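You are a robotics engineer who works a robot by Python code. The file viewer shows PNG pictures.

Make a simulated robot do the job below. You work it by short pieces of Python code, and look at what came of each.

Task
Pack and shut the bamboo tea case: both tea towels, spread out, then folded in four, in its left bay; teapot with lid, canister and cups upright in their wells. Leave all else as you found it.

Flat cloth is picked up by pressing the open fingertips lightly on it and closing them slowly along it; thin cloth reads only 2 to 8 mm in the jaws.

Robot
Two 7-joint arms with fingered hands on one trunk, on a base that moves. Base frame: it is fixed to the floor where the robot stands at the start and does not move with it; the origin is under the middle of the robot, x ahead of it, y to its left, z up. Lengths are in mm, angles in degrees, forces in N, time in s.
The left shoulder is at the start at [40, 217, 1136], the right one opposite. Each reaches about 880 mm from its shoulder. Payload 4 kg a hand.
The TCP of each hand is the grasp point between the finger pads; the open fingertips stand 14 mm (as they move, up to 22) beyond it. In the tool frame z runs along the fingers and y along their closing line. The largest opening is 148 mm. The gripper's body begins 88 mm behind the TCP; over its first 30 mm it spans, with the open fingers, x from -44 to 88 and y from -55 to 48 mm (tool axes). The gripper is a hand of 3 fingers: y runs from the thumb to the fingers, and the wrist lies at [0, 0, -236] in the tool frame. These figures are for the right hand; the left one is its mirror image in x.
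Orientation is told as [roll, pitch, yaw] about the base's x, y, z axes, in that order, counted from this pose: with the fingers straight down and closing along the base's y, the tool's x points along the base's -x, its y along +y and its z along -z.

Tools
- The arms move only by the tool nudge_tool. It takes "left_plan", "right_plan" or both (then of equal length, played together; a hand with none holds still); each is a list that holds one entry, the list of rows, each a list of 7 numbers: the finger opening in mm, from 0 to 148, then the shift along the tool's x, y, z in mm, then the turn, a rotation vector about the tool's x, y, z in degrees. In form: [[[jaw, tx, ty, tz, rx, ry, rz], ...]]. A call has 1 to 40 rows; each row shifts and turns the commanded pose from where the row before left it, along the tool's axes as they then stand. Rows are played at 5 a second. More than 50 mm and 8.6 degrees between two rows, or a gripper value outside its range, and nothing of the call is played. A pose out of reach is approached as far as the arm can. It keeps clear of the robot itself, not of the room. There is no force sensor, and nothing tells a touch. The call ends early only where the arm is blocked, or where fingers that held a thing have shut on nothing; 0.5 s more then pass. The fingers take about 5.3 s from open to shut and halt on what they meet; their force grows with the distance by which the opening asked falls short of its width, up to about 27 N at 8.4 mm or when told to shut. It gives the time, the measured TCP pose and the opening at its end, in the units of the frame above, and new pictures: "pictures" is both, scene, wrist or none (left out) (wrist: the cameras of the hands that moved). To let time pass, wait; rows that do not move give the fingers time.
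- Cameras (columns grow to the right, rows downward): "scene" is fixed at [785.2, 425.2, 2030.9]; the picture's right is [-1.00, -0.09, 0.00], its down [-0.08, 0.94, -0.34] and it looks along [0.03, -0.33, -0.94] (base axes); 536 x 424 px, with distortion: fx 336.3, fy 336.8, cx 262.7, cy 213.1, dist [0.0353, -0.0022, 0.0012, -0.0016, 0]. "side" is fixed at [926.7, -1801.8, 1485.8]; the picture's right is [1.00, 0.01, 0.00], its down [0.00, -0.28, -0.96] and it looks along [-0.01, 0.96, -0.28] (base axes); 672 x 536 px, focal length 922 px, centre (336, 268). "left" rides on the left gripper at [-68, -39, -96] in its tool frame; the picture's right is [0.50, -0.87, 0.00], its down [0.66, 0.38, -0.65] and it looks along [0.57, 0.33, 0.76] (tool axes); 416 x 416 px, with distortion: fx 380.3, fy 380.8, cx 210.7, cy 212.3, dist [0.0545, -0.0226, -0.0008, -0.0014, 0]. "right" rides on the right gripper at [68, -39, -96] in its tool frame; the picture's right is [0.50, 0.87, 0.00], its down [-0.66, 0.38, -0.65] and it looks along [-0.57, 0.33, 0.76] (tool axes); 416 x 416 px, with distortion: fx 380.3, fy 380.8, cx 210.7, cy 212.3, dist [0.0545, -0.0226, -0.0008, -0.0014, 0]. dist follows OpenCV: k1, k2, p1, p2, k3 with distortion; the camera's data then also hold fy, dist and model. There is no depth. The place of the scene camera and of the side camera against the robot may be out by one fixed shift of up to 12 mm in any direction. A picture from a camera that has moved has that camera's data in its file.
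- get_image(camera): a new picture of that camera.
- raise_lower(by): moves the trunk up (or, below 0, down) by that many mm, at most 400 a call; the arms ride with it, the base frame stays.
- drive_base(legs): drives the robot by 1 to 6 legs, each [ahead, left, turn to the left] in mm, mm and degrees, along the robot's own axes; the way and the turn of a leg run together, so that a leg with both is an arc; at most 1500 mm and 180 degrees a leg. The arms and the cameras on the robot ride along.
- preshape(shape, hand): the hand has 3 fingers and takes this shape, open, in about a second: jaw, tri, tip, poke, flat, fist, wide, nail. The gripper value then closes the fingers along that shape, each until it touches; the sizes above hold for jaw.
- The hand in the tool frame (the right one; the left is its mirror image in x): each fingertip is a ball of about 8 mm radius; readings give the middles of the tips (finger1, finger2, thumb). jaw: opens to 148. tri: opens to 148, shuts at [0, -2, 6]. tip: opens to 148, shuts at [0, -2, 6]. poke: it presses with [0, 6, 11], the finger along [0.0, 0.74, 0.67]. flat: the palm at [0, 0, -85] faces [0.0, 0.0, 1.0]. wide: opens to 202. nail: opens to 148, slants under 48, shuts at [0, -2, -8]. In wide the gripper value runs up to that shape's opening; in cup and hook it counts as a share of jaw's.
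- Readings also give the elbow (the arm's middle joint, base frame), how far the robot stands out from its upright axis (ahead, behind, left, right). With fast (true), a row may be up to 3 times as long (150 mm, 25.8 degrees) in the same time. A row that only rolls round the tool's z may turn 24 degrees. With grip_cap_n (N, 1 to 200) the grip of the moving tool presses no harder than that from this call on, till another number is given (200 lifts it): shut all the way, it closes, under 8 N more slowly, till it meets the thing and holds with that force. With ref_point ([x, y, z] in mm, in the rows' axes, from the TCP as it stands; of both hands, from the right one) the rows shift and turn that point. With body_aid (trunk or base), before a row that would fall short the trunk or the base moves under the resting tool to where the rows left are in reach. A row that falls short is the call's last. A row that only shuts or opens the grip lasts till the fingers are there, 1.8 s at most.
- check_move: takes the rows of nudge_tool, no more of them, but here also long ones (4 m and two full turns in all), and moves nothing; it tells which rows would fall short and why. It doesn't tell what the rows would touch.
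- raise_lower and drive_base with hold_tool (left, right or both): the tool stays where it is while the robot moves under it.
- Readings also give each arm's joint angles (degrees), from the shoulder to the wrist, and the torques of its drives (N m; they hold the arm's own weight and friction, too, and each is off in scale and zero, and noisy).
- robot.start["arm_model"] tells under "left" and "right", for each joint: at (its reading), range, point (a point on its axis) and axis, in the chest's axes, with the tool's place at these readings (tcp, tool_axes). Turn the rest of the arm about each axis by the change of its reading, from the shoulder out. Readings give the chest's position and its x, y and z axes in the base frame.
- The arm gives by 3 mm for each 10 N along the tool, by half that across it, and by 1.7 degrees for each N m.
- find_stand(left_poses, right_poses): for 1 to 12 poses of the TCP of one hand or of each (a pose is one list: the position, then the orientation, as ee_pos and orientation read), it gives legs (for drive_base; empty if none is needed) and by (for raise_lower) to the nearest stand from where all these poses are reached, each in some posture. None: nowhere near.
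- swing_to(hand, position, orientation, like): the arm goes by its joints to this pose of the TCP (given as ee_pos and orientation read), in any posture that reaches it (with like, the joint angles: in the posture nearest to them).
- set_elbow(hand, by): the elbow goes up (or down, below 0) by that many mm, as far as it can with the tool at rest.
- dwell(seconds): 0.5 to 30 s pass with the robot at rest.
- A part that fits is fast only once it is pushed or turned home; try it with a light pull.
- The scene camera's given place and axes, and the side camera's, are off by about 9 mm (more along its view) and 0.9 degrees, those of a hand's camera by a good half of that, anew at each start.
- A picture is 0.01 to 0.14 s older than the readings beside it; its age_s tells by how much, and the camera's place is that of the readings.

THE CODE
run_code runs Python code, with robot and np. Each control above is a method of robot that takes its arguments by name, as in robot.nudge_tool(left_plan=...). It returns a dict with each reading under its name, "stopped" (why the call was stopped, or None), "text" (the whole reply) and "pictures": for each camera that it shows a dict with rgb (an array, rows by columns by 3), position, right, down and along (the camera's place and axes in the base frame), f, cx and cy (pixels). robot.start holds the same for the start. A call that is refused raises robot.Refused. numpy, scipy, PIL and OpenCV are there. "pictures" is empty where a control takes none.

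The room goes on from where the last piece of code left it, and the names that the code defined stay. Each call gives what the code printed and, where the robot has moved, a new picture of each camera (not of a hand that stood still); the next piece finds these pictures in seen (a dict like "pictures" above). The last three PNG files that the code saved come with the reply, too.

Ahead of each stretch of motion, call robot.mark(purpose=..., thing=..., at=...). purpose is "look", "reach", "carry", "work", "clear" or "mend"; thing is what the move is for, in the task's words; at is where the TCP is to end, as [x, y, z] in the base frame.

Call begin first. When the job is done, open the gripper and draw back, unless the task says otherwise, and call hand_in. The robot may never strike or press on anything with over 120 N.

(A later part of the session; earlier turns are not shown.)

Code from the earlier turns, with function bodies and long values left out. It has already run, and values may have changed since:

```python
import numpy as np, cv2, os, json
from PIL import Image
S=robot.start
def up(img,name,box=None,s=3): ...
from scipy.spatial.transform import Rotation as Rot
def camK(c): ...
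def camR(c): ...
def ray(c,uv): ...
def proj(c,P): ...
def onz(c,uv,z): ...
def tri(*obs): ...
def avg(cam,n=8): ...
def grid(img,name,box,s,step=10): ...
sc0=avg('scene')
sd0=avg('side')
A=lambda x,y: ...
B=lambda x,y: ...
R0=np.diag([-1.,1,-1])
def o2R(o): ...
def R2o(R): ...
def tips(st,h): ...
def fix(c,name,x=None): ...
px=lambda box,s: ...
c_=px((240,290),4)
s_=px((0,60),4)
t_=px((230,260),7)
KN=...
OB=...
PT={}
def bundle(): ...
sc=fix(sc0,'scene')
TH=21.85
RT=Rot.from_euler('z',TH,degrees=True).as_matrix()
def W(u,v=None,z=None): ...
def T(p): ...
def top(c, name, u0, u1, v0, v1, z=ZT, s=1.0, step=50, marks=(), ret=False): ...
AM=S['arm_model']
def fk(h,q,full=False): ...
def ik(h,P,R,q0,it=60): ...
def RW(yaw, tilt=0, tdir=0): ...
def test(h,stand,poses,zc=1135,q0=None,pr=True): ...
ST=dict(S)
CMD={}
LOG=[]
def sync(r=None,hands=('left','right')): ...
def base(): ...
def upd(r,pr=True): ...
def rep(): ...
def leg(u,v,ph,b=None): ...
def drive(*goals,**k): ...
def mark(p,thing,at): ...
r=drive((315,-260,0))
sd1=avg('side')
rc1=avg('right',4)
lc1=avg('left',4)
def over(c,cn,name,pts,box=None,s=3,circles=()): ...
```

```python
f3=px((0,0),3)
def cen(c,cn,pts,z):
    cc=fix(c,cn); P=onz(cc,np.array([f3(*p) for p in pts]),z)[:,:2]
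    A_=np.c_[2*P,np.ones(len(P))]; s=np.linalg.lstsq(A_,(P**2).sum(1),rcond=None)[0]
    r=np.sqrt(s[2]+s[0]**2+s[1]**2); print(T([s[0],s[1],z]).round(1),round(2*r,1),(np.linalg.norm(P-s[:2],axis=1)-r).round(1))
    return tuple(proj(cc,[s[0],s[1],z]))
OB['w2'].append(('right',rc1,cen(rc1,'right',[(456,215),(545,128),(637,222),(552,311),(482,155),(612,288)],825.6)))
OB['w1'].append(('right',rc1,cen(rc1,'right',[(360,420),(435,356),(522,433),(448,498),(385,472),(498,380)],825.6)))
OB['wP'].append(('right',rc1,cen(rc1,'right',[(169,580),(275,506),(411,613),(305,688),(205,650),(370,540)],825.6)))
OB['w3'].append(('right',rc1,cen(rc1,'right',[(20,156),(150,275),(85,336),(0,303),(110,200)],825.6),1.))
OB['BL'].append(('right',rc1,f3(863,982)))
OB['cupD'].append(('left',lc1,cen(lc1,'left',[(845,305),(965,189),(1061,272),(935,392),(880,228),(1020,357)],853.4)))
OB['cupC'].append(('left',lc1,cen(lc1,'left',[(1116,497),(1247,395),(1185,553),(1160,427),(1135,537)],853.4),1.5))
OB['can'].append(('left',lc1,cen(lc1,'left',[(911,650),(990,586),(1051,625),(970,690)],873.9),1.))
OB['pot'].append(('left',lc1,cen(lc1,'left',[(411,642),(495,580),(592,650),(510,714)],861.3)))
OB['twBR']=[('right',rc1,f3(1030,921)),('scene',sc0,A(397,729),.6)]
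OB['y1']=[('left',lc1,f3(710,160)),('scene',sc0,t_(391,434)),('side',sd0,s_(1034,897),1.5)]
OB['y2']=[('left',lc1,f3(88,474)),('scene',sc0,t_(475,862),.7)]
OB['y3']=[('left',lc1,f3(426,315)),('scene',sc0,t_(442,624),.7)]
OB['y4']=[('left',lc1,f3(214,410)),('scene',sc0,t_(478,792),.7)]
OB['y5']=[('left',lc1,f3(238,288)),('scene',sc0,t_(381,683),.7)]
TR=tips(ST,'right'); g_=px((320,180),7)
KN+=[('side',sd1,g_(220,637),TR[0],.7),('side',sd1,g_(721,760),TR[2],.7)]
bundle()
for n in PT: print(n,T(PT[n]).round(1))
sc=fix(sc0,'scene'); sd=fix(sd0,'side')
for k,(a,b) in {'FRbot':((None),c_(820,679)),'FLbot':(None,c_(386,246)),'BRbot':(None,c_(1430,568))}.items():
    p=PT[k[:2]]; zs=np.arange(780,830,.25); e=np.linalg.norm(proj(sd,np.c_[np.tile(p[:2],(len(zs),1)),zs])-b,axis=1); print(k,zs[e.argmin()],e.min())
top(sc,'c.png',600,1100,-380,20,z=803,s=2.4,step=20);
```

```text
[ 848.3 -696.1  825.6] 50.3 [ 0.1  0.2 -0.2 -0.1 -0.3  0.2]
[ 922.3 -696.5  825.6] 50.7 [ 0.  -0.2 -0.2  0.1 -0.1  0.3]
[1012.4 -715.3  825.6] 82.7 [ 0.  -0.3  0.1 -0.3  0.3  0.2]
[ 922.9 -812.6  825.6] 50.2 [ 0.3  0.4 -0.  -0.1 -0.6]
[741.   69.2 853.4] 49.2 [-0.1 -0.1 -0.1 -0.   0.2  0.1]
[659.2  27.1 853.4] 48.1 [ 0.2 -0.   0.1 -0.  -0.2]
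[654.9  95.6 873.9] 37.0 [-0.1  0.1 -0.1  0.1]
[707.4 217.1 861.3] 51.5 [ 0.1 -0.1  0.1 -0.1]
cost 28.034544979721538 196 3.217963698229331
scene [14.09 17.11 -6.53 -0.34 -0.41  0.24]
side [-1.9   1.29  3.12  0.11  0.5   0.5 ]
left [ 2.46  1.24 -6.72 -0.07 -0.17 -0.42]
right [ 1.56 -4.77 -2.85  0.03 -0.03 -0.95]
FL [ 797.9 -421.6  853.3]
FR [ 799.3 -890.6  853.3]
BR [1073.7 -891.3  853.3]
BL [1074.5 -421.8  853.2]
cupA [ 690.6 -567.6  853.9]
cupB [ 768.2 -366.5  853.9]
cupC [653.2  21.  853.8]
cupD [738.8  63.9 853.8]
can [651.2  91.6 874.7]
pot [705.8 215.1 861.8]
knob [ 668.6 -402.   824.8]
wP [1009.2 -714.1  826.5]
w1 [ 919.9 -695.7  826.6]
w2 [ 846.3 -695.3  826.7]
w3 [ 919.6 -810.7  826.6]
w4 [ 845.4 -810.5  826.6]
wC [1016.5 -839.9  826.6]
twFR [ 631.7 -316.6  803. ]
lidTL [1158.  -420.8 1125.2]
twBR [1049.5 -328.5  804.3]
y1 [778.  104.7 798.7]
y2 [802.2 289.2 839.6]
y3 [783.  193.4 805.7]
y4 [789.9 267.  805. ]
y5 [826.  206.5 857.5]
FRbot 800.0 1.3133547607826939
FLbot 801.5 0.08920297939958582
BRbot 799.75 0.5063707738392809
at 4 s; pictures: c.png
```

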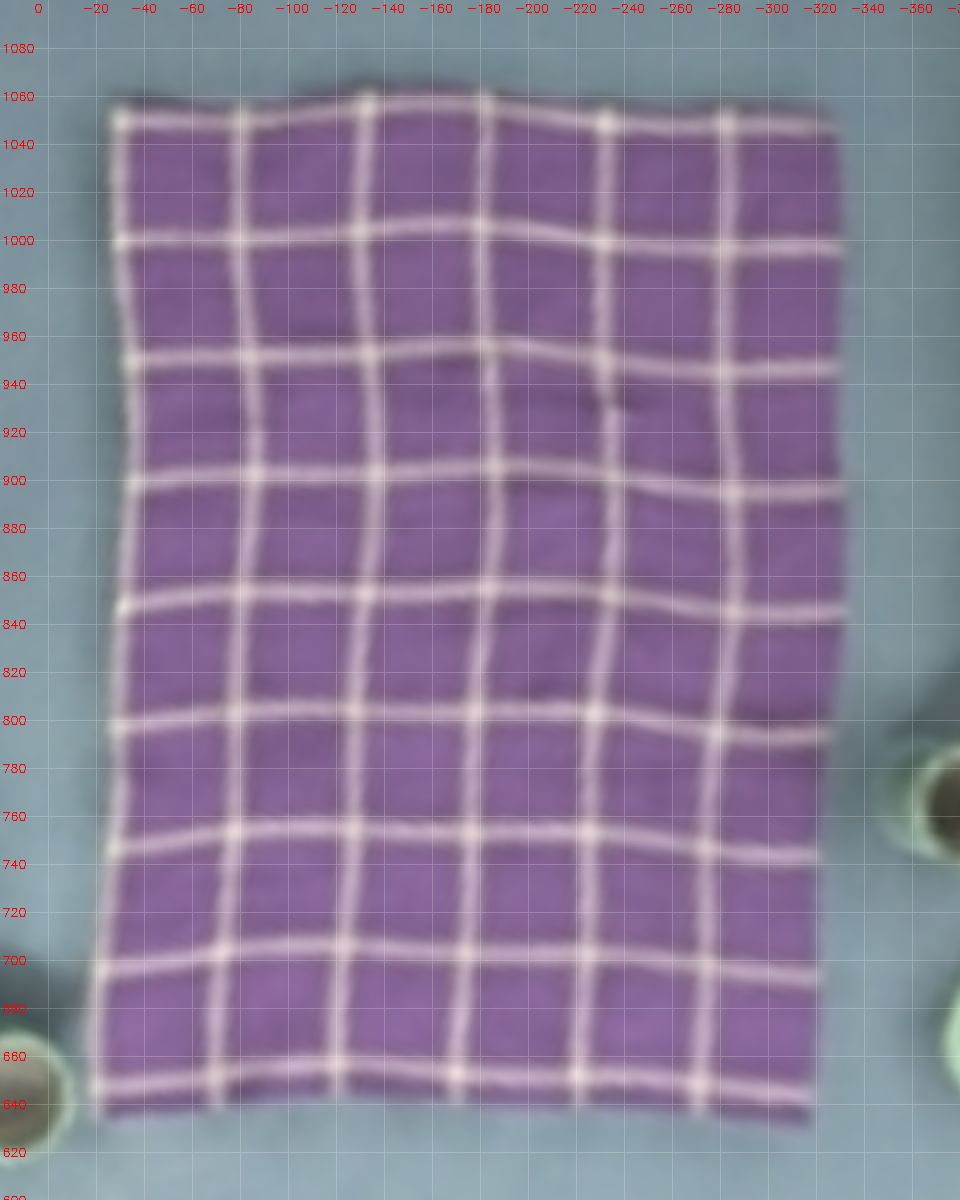

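```python
from scipy.ndimage import gaussian_filter1d
from scipy.spatial.transform import Slerp
def plan(wps,vmax=42,wmax=8.0,acc=14,rnd=25,nmin=0):
    # wps: {hand:[(P,R,jaw),...]} in table axes; returns {hand:[(P,R,jaw)] one per row}
    H=list(wps); n=len(wps[H[0]]); full={}
    for h in H:
        L=[tuple(CMD[h])]
        for w in wps[h]:
            w=list(w)+[None]*(3-len(w)); L.append(tuple(L[-1][i] if w[i] is None else (np.array(w[i],float) if i<2 else w[i]) for i in range(3)))
        full[h]=L
    seg=[]
    for i in range(n):
        d=1e-3
        for h in H:
            a,b=full[h][i],full[h][i+1]
            d=max(d,np.linalg.norm(b[0]-a[0]),np.degrees(Rot.from_matrix(b[1]@a[1].T).magnitude())*vmax/wmax,abs(b[2]-a[2])*vmax/7.)
        seg.append(d)
    s=np.r_[0,np.cumsum(seg)]; M=max(int(s[-1]),20)+1; ss=np.linspace(0,s[-1],M); ds=ss[1]
    def sm(x):
        if rnd<=0 or n==1: return x
        k=M-1; y=np.r_[2*x[0]-x[k:0:-1],x,2*x[-1]-x[-2:-k-2:-1]]
        return gaussian_filter1d(y,rnd/ds,axis=0,truncate=2.5)[k:k+M]
    D={}
    for h in H:
        L=full[h]; P=sm(np.array([np.interp(ss,s,[l[0][j] for l in L]) for j in range(3)]).T)
        Q=Slerp(s,Rot.from_matrix([l[1] for l in L]))(np.clip(ss,0,s[-1])).as_quat()
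        for i in range(1,M):
            if Q[i]@Q[i-1]<0: Q[i]=-Q[i]
        D[h]=(P,sm(Q),np.interp(ss,s,[l[2] for l in L]))
    N=max(nmin,1)
    while True:
        v=np.minimum(np.minimum(np.arange(1,N+1),np.arange(N,0,-1))*acc,vmax).astype(float)
        if v.sum()>=s[-1]: break
        N+=1
    t=np.cumsum(v)/v.sum()*s[-1]; out={}
    for h in H:
        P,Q,J=D[h]; f=lambda X,x:np.array([np.interp(x,ss,X[:,j]) for j in range(X.shape[1])])
        out[h]=[(f(P,x),Rot.from_quat(f(Q,x)).as_matrix(),float(np.interp(x,ss,J))) for x in t]
    return out
def torows(h,L,start=None):
    P,R,j=CMD[h] if start is None else start; rows=[]
    for k,(p,r,jj) in enumerate(L):
        if abs(jj-j)>=3 or k==len(L)-1 or (jj!=j and jj==L[-1][2]): j=jj
        rows.append([float(j)]+[float(x) for x in R.T@(p-P)]+[float(x) for x in Rot.from_matrix(R.T@r).as_rotvec(degrees=True)]); P,R=p,r
    return rows
def check(pl):
    k={h+'_plan':[torows(h,pl[h] if len(pl[h])<=40 else [pl[h][int(i)] for i in np.linspace(0,len(pl[h])-1,40).round()])] for h in pl}
    return robot.check_move(**k)['text']
def play(pl,pr=True,**kw):
    n=len(next(iter(pl.values()))); cuts=[0,n] if n<=40 else list(np.linspace(0,n,int(np.ceil(n/40))+1).round().astype(int))
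    for a,b in zip(cuts[:-1],cuts[1:]):
        r=robot.nudge_tool(**{h+'_plan':[torows(h,pl[h][a:b])] for h in pl},**kw)
        for h in pl: CMD[h]=list(pl[h][b-1])
        upd(r,False)
        if r['stopped'] or 'short' in r['text']:
            print('!!',r['text']); break
    if pr: rep()
    return r
def go(wps,chk=True,kw={},**k):
    pl=plan(wps,**k)
    if chk:
        t=check(pl); print(len(next(iter(pl.values()))),'rows;',t)
    return pl
pl=go({'left':[((835,-10,930),RW(45),70),((849,-33,845),RW(60),50)],'right':[((835,-380,960),RW(100),70),((845,-326,845),RW(120),50)]})
```

```text
18 rows; every row is in reach
left fingertips at the last pose, as now bent (base frame): [[769.0, 361.0, 840.0], [749.0, 221.0, 840.0], [881.0, 274.0, 840.0]]
right fingertips at the last pose, as now bent (base frame): [[935.0, -65.0, 840.0], [824.0, 23.0, 840.0], [955.0, 76.0, 840.0]]
at 4 s; pictures: scene, side
```

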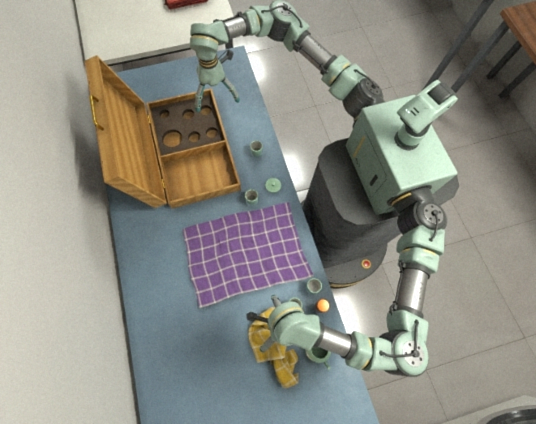

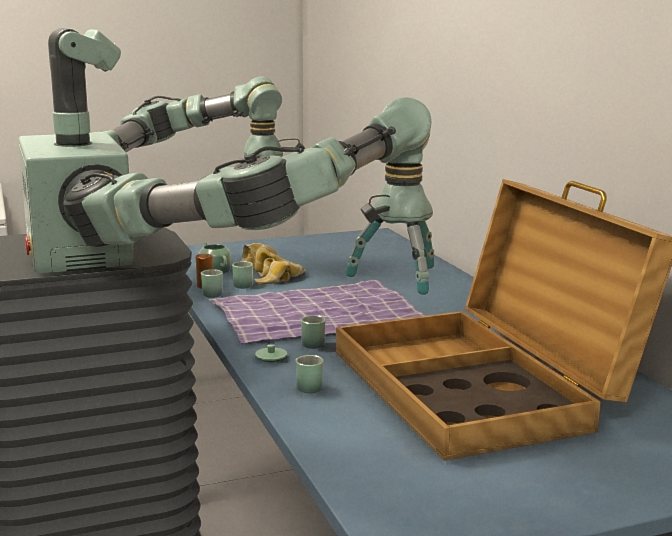

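```python
pl=plan({'left':[((838,-5,935),RW(45),70),((850,-34,845),RW(60),50)],'right':[((838,-375,965),RW(100),70),((847,-326,845),RW(120),50)]},nmin=20)
mark('reach','purple tea towel',(850,-34,815))
r=play(pl); print(r['text'])
```

```text
t 8.8 stopped None base [ 3.114e+02 -2.563e+02  1.000e-01] chest z 1134.8
left [850.  -34.2 846. ] [ 0.1 -0.1 59.8] w 50.0 err [ 0.  -0.2  1. ] q [72.3, 37.6, -70.8, 91.9, -146.0, 121.9, -21.3]
right [ 846.1 -325.5  846.8] [1.000e-01 0.000e+00 1.202e+02] w 50.0 err [-0.9  0.5  1.8] q [89.9, 19.6, -99.2, 86.9, -119.3, 96.8, 7.9]
t: 8.8
left_ee_pos: [801.7, 284.6, 846.0]
left_orientation: [0.1, -0.1, 81.6]
left_width: 50.0
left_shape: jaw
left_fingertips: [[-28.2, 15.8, 6.4], [27.7, 15.9, 5.3], [0.4, -33.6, 5.7]]
left_joint angles: [72.3, 37.6, -70.8, 91.9, -146.0, 121.9, -21.3]
left_joint torques: [17.27, 1.08, 5.32, 0.84, -0.01, 0.02, 0.13]
left_elbow: [542.0, 390.0, 1052.0]
right_ee_pos: [906.5, 12.8, 846.8]
right_orientation: [0.1, 0.0, 142.0]
right_width: 50.0
right_shape: jaw
right_fingertips: [[28.3, 16.4, 6.5], [-28.6, 18.0, 6.5], [-0.1, -32.7, 6.4]]
right_joint angles: [89.9, 19.6, -99.2, 86.9, -119.3, 96.8, 7.9]
right_joint torques: [18.87, -2.04, 5.6, 1.13, 0.12, 0.03, 0.06]
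right_elbow: [868.0, -263.0, 1130.0]
left joints allow a turn about the tool's z of: [170.0, -200.0]
right joints allow a turn about the tool's z of: [190.0, -180.0]
trunk travel left (down, up): [-307.0, 199.0]
robot x, y, heading: [384.4, -122.0, 22.0]
stands out: [630.0, 280.0, 490.0, 380.0]
chest position: [391.4, -118.8, 1134.8]
chest axes: [[0.9281, 0.3723, -0.0051], [-0.3723, 0.9281, -0.0007], [0.0045, 0.0025, 1.0]]
at 9 s; pictures: scene, right, left, side
```

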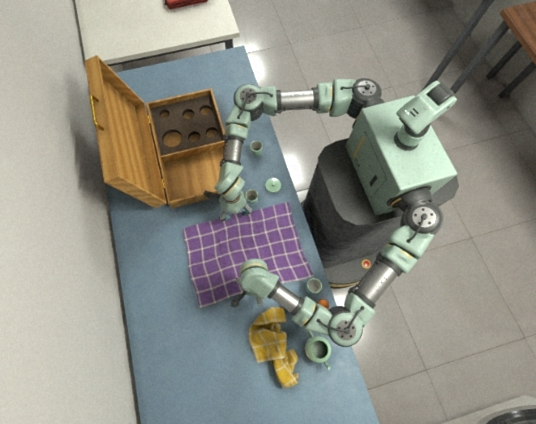

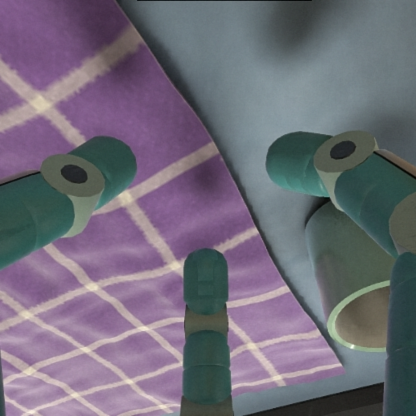

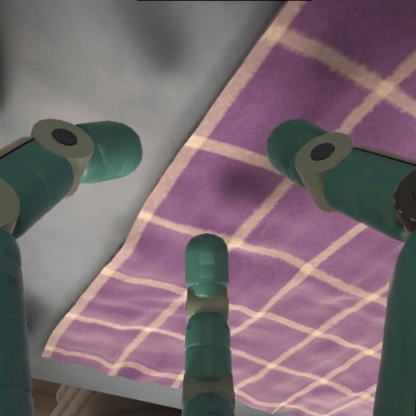

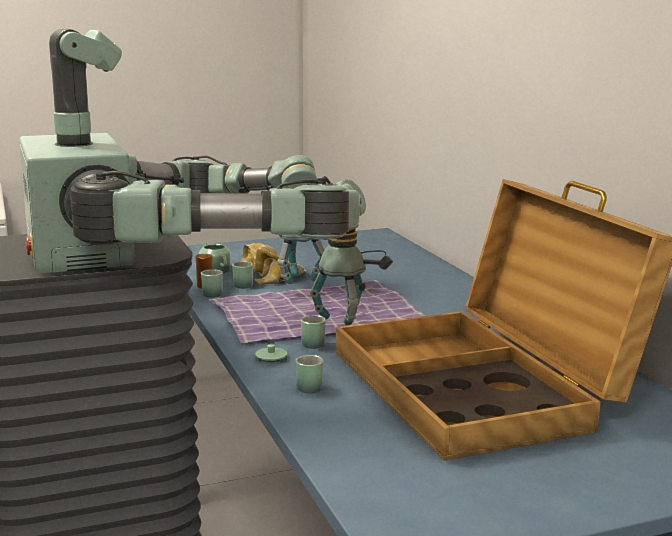

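```python
rc2=avg('right',3); lc2=avg('left',3)
a=top(fix(lc2,'left'),None,620,960,-200,20,z=803,s=2.5,step=20); b=top(fix(rc2,'right'),None,620,960,-380,-160,z=803,s=2.5,step=20)
Image.fromarray(np.hstack([a,b])).save('a.png')
up(np.hstack([lc2['rgb'],rc2['rgb']]),'b.png',None,2)
```

```text
at 9 s; pictures: a.png, b.png
```

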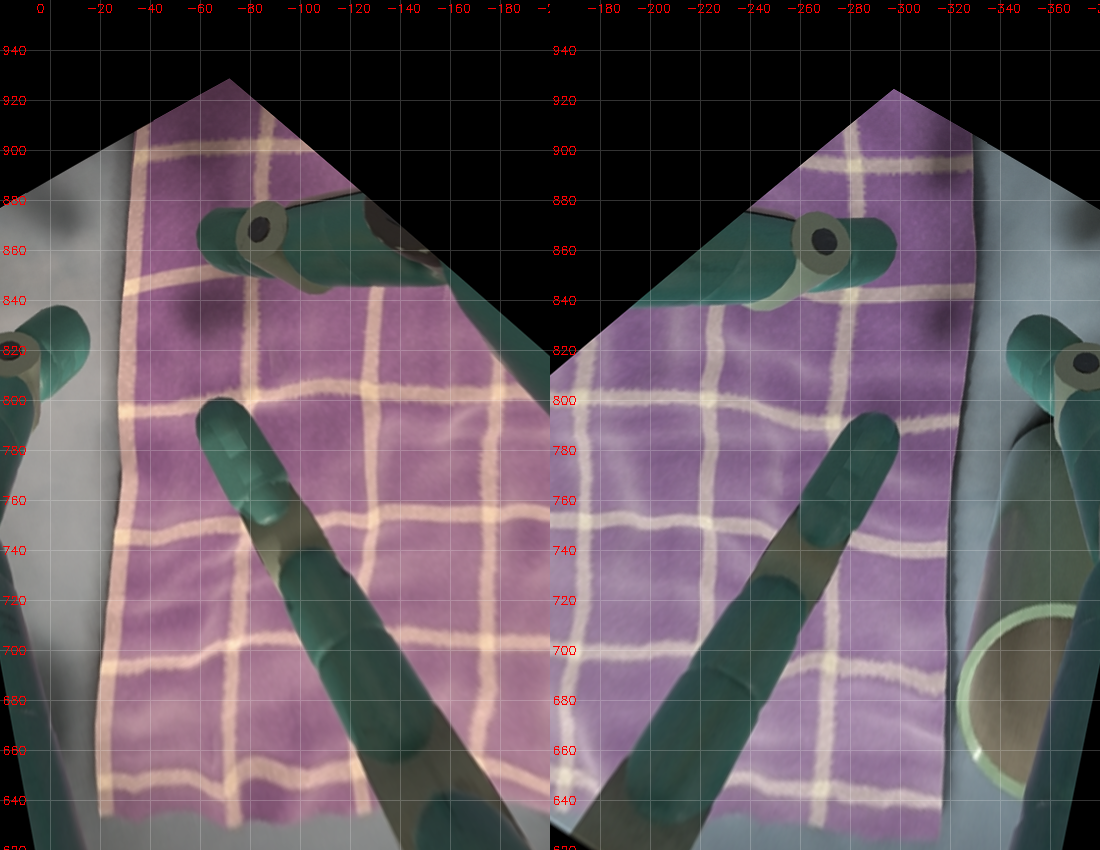

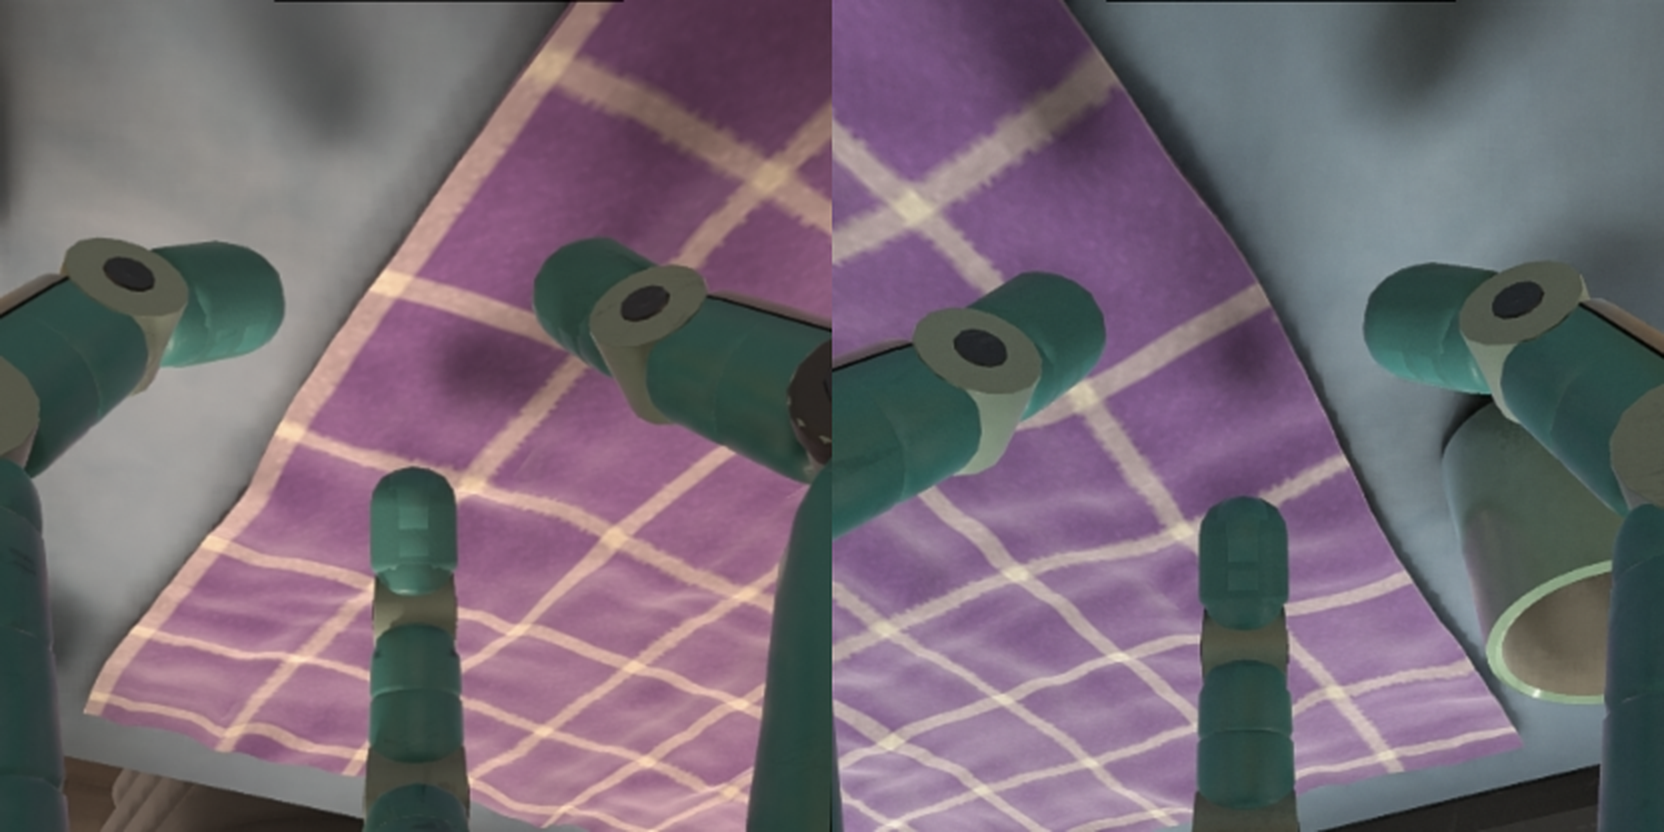

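```python
def force(h,st,ref):
    q=st[h+'_joint angles']; p,r,pts,ax=fk(h,q,True)
    J=np.cross(ax,(p-pts)/1000.)
    dt=np.array(st[h+'_joint torques'])-np.array(ref[h+'_joint torques'])
    return np.linalg.lstsq(J,-dt,rcond=None)[0].round(1)
ref=dict(ST)
r=play(plan({'left':[((850,-34,813.5),)],'right':[((847.5,-326,813),)]},acc=4,vmax=10))
for h in('left','right'): print(force(h,ST,ref),ST[h+'_joint torques'],ST[h+'_fingertips'])
```

```text
t 10.4 stopped None base [ 3.114e+02 -2.563e+02  1.000e-01] chest z 1134.8
left [849.5 -33.9 815.7] [ 0.1  0.  59.8] w 50.0 err [-0.5  0.1  2.2] q [69.0, 37.2, -70.8, 90.7, -146.8, 118.2, -20.3]
right [ 846.7 -325.7  816.1] [ 1.000e-01 -1.000e-01  1.202e+02] w 50.4 err [-0.8  0.3  3.1] q [86.7, 19.1, -99.9, 85.3, -120.6, 94.1, 8.4]
[ 0.5 -0.1  2.4] [15.8, 1.25, 4.72, 0.83, 0.05, 0.01, -0.01] [[-28.2, 15.8, 6.4], [27.7, 15.9, 5.3], [0.4, -33.6, 5.7]]
[-1.8 -1.6  6. ] [16.44, -2.69, 4.46, 0.62, -0.07, -0.17, 0.03] [[28.3, 16.4, 6.5], [-28.1, 16.4, 6.2], [-0.1, -32.7, 6.4]]
at 10 s; pictures: scene, right, left, side
```

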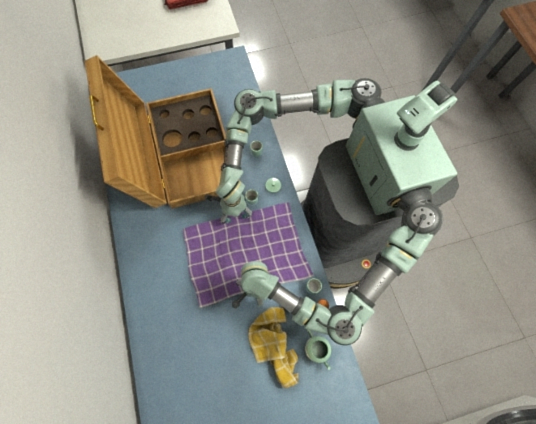

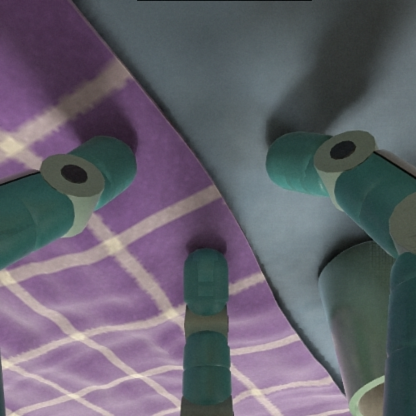

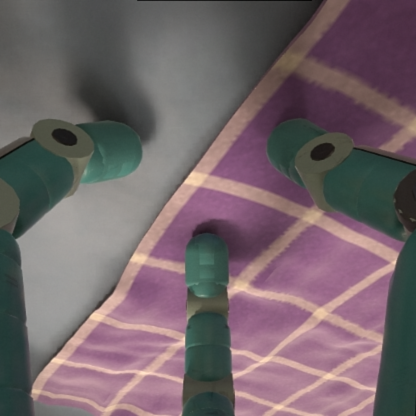

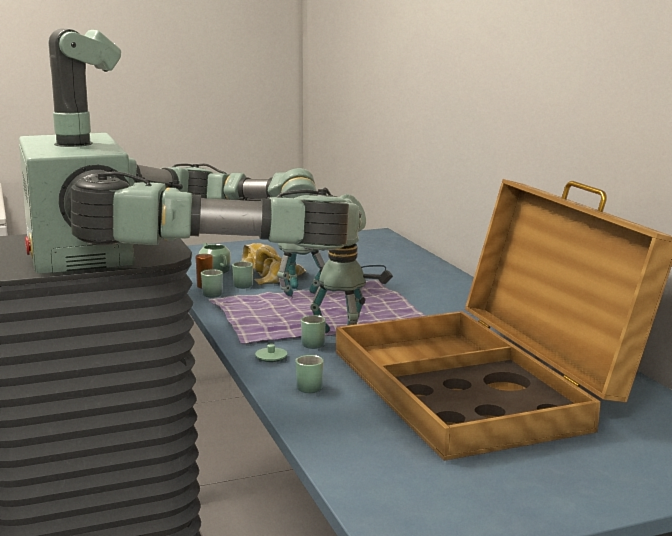

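```python
def pinch(moves,j1=0,step=4.2,hold=4,**kw):
    # moves: {hand: shift in table axes made while the fingers close}
    j0=max(CMD[h][2] for h in moves); n=int(abs(j0-j1)/step); pl={}
    for h,d in moves.items():
        P,R,j=CMD[h]; d=np.array(d,float)
        pl[h]=[(P+np.r_[d[:2]*(i/n),d[2]*min(1,3*i/n)],R,j+(j1-j)*i/n) for i in range(1,n+1)]; pl[h]+=[pl[h][-1]]*hold
    return play(pl,**kw)
mark('work','purple tea towel',(850,-46,815))
r=pinch({'left':(0,-12,-1),'right':(0,12,0)})
for h in('left','right'): print(force(h,ST,ref),ST[h+'_joint torques'],ST[h+'_fingertips'])
```

```text
t 13.9 stopped None base [ 3.114e+02 -2.563e+02  1.000e-01] chest z 1134.6
left [850.  -45.8 817.9] [-0.  -0.1 59.8] w 0.0 err [0.  0.2 5.4] q [70.4, 36.1, -72.8, 90.6, -145.3, 117.0, -18.2]
right [ 846.6 -314.1  818.1] [-1.000e-01 -0.000e+00  1.202e+02] w 0.0 err [-0.9 -0.1  5.1] q [86.8, 17.4, -99.8, 84.3, -120.6, 94.4, 8.9]
[ 0.6 -1.   7.9] [12.97, 1.85, 3.0, 0.49, -0.15, -0.07, 0.06] [[-5.9, 2.5, 8.2], [4.2, 3.9, 7.6], [0.6, -6.3, 7.4]]
[-0.6 -0.5  7.1] [15.56, -2.14, 3.65, 1.02, 0.08, -0.14, 0.05] [[4.7, 3.8, 7.6], [-4.9, 3.3, 8.2], [0.2, -3.3, 7.0]]
at 14 s; pictures: scene, right, left, side
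```

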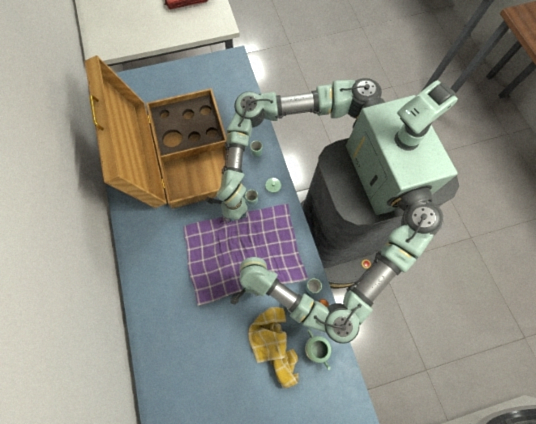

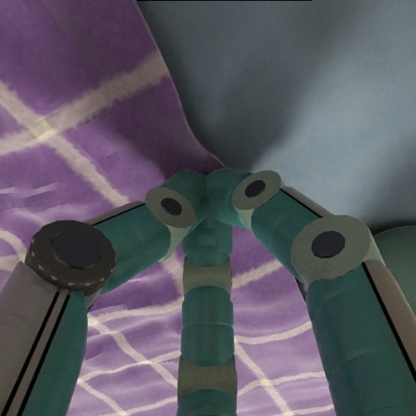

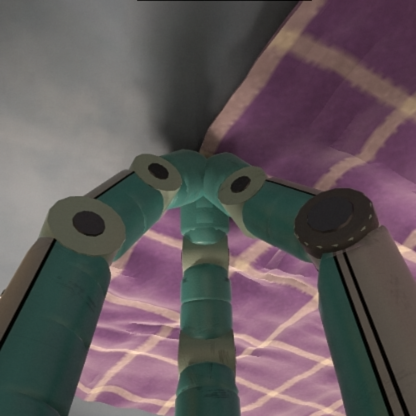

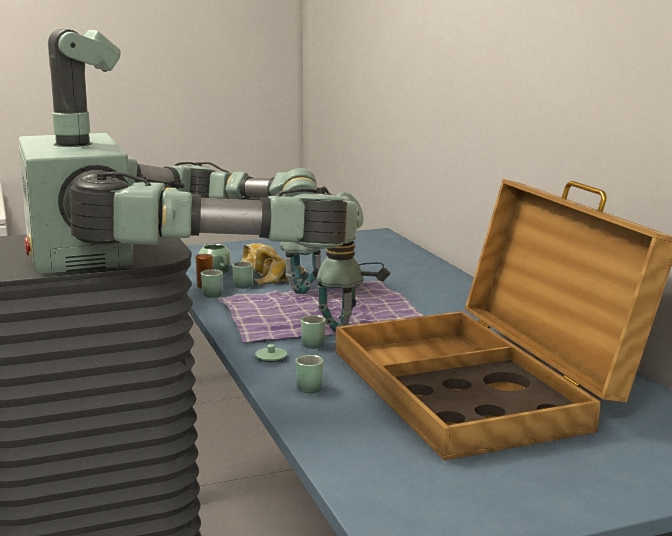

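```python
up(np.hstack([seen['left']['rgb'][60:300,90:330],seen['right']['rgb'][60:300,90:330]]),'a.png',None,3.2)
up(avg('side')['rgb'],'b.png',(200,250,440,360),6)
top(fix(avg('scene'),'scene'),'c.png',600,1100,-380,20,z=803,s=2,step=20);
```

```text
at 17 s; pictures: a.png, b.png, c.png
```

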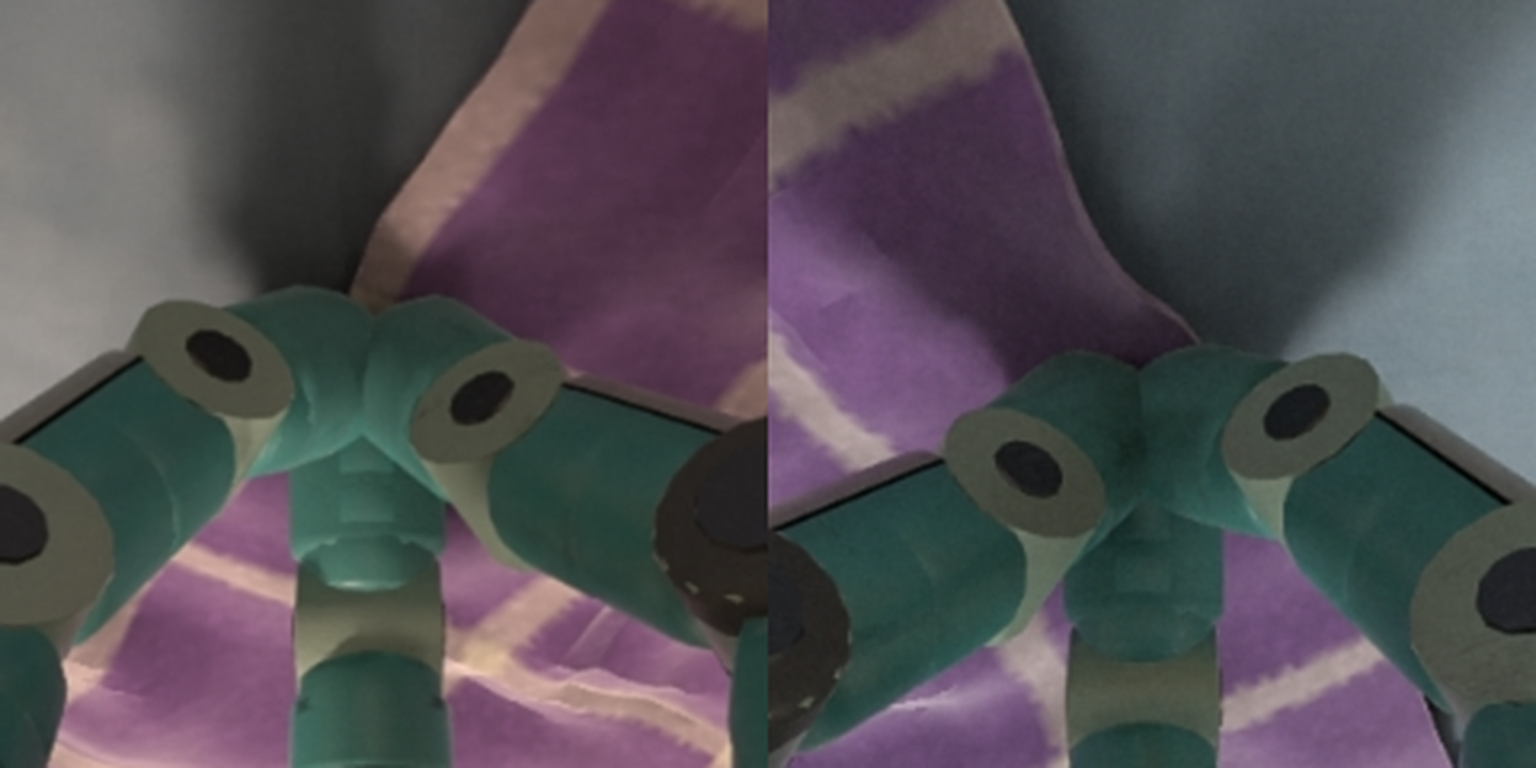

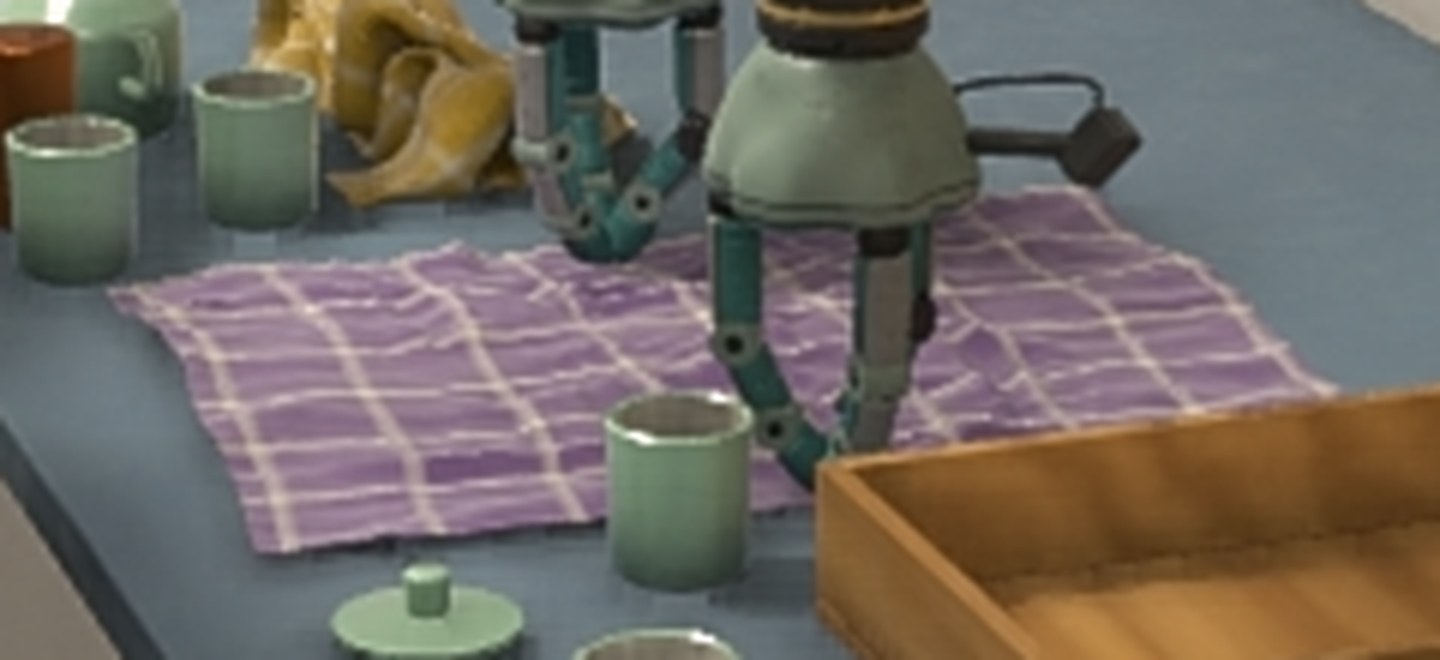

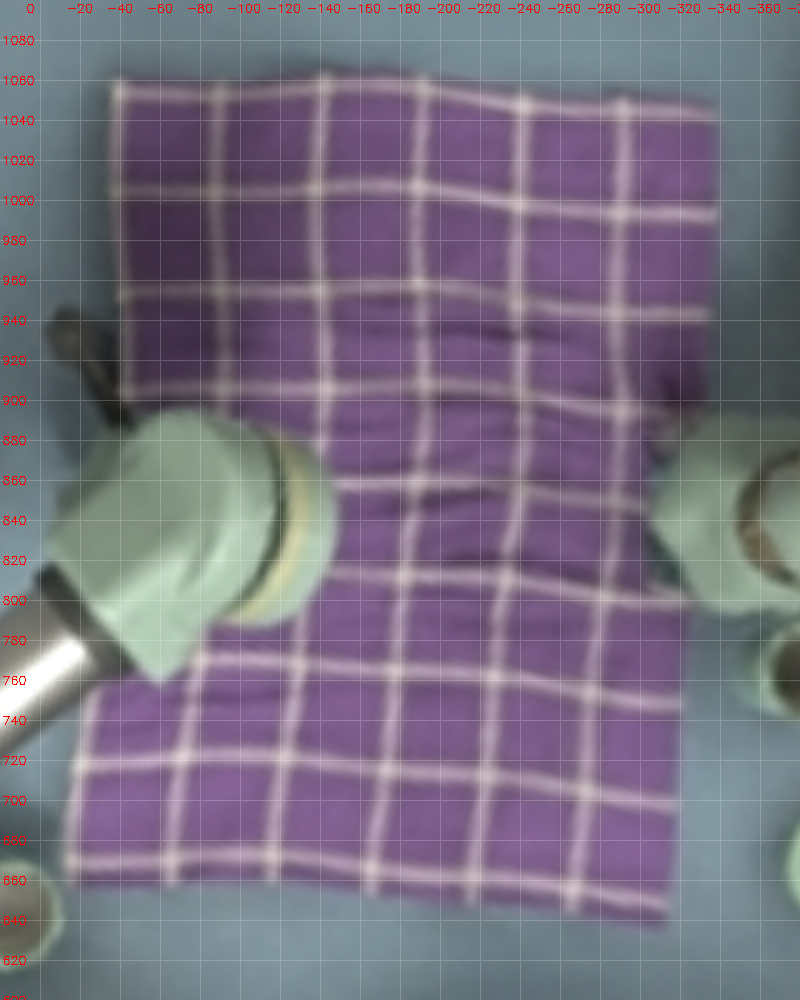

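```python
r=play(plan({'left':[((850,-46,860),)],'right':[((847.5,-314,860),)]},acc=5,vmax=15))
up(avg('side',3)['rgb'],'b.png',(200,230,440,360),6)
```

```text
t 21.2 stopped None base [ 3.114e+02 -2.563e+02  1.000e-01] chest z 1134.5
left [848.5 -45.5 860.9] [ 0.1 -0.1 59.8] w 0.0 err [-1.5  0.5  0.9] q [75.7, 37.0, -73.6, 92.8, -143.1, 121.4, -18.7]
right [ 846.5 -314.7  861.1] [1.0e-01 0.0e+00 1.2e+02] w 0.0 err [-1.  -0.7  1.1] q [91.4, 18.1, -98.9, 86.2, -118.2, 98.0, 7.9]
at 21 s; pictures: scene, right, left, side, b.png
```

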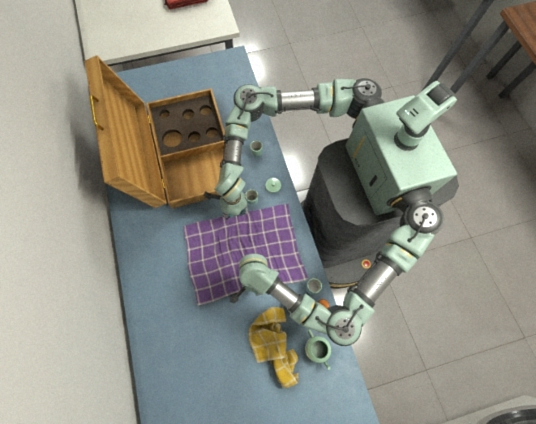

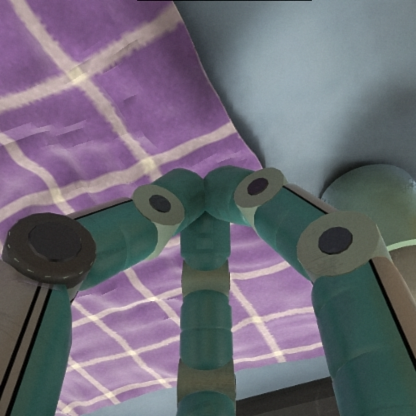

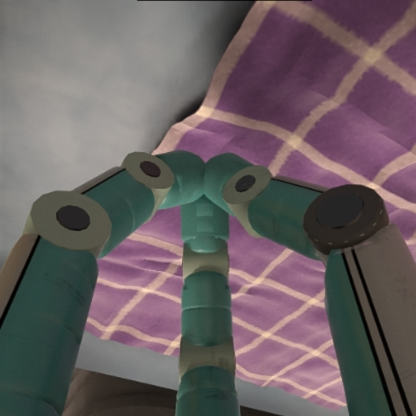

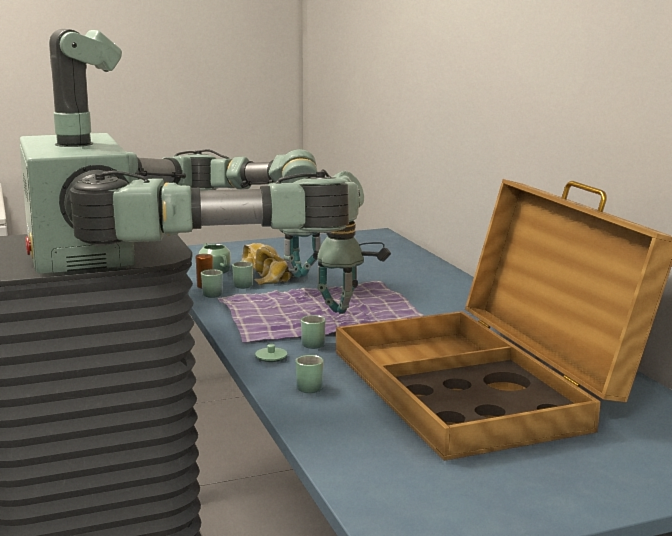

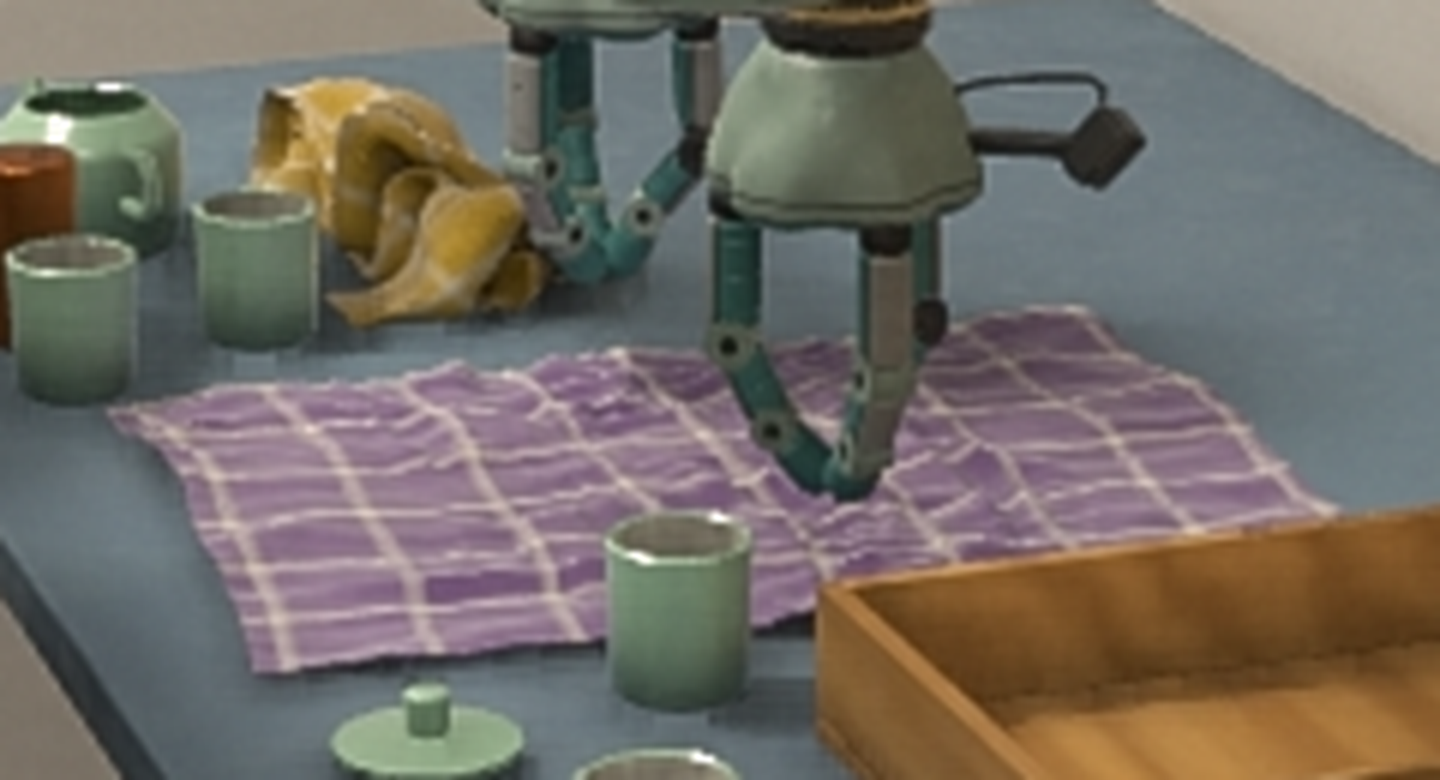

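```python
rc3=avg('right',3); lc3=avg('left',3); sc3=avg('scene')
a=top(fix(lc3,'left'),None,620,960,-200,20,z=803,s=2.5,step=20); b=top(fix(rc3,'right'),None,620,960,-380,-160,z=803,s=2.5,step=20)
Image.fromarray(np.hstack([a,b])).save('a.png')
up(np.hstack([lc3['rgb'],rc3['rgb']]),'b.png',None,2)
top(fix(sc3,'scene'),'c.png',600,1100,-380,20,z=803,s=2,step=20);
```

```text
at 21 s; pictures: a.png, b.png, c.png
```

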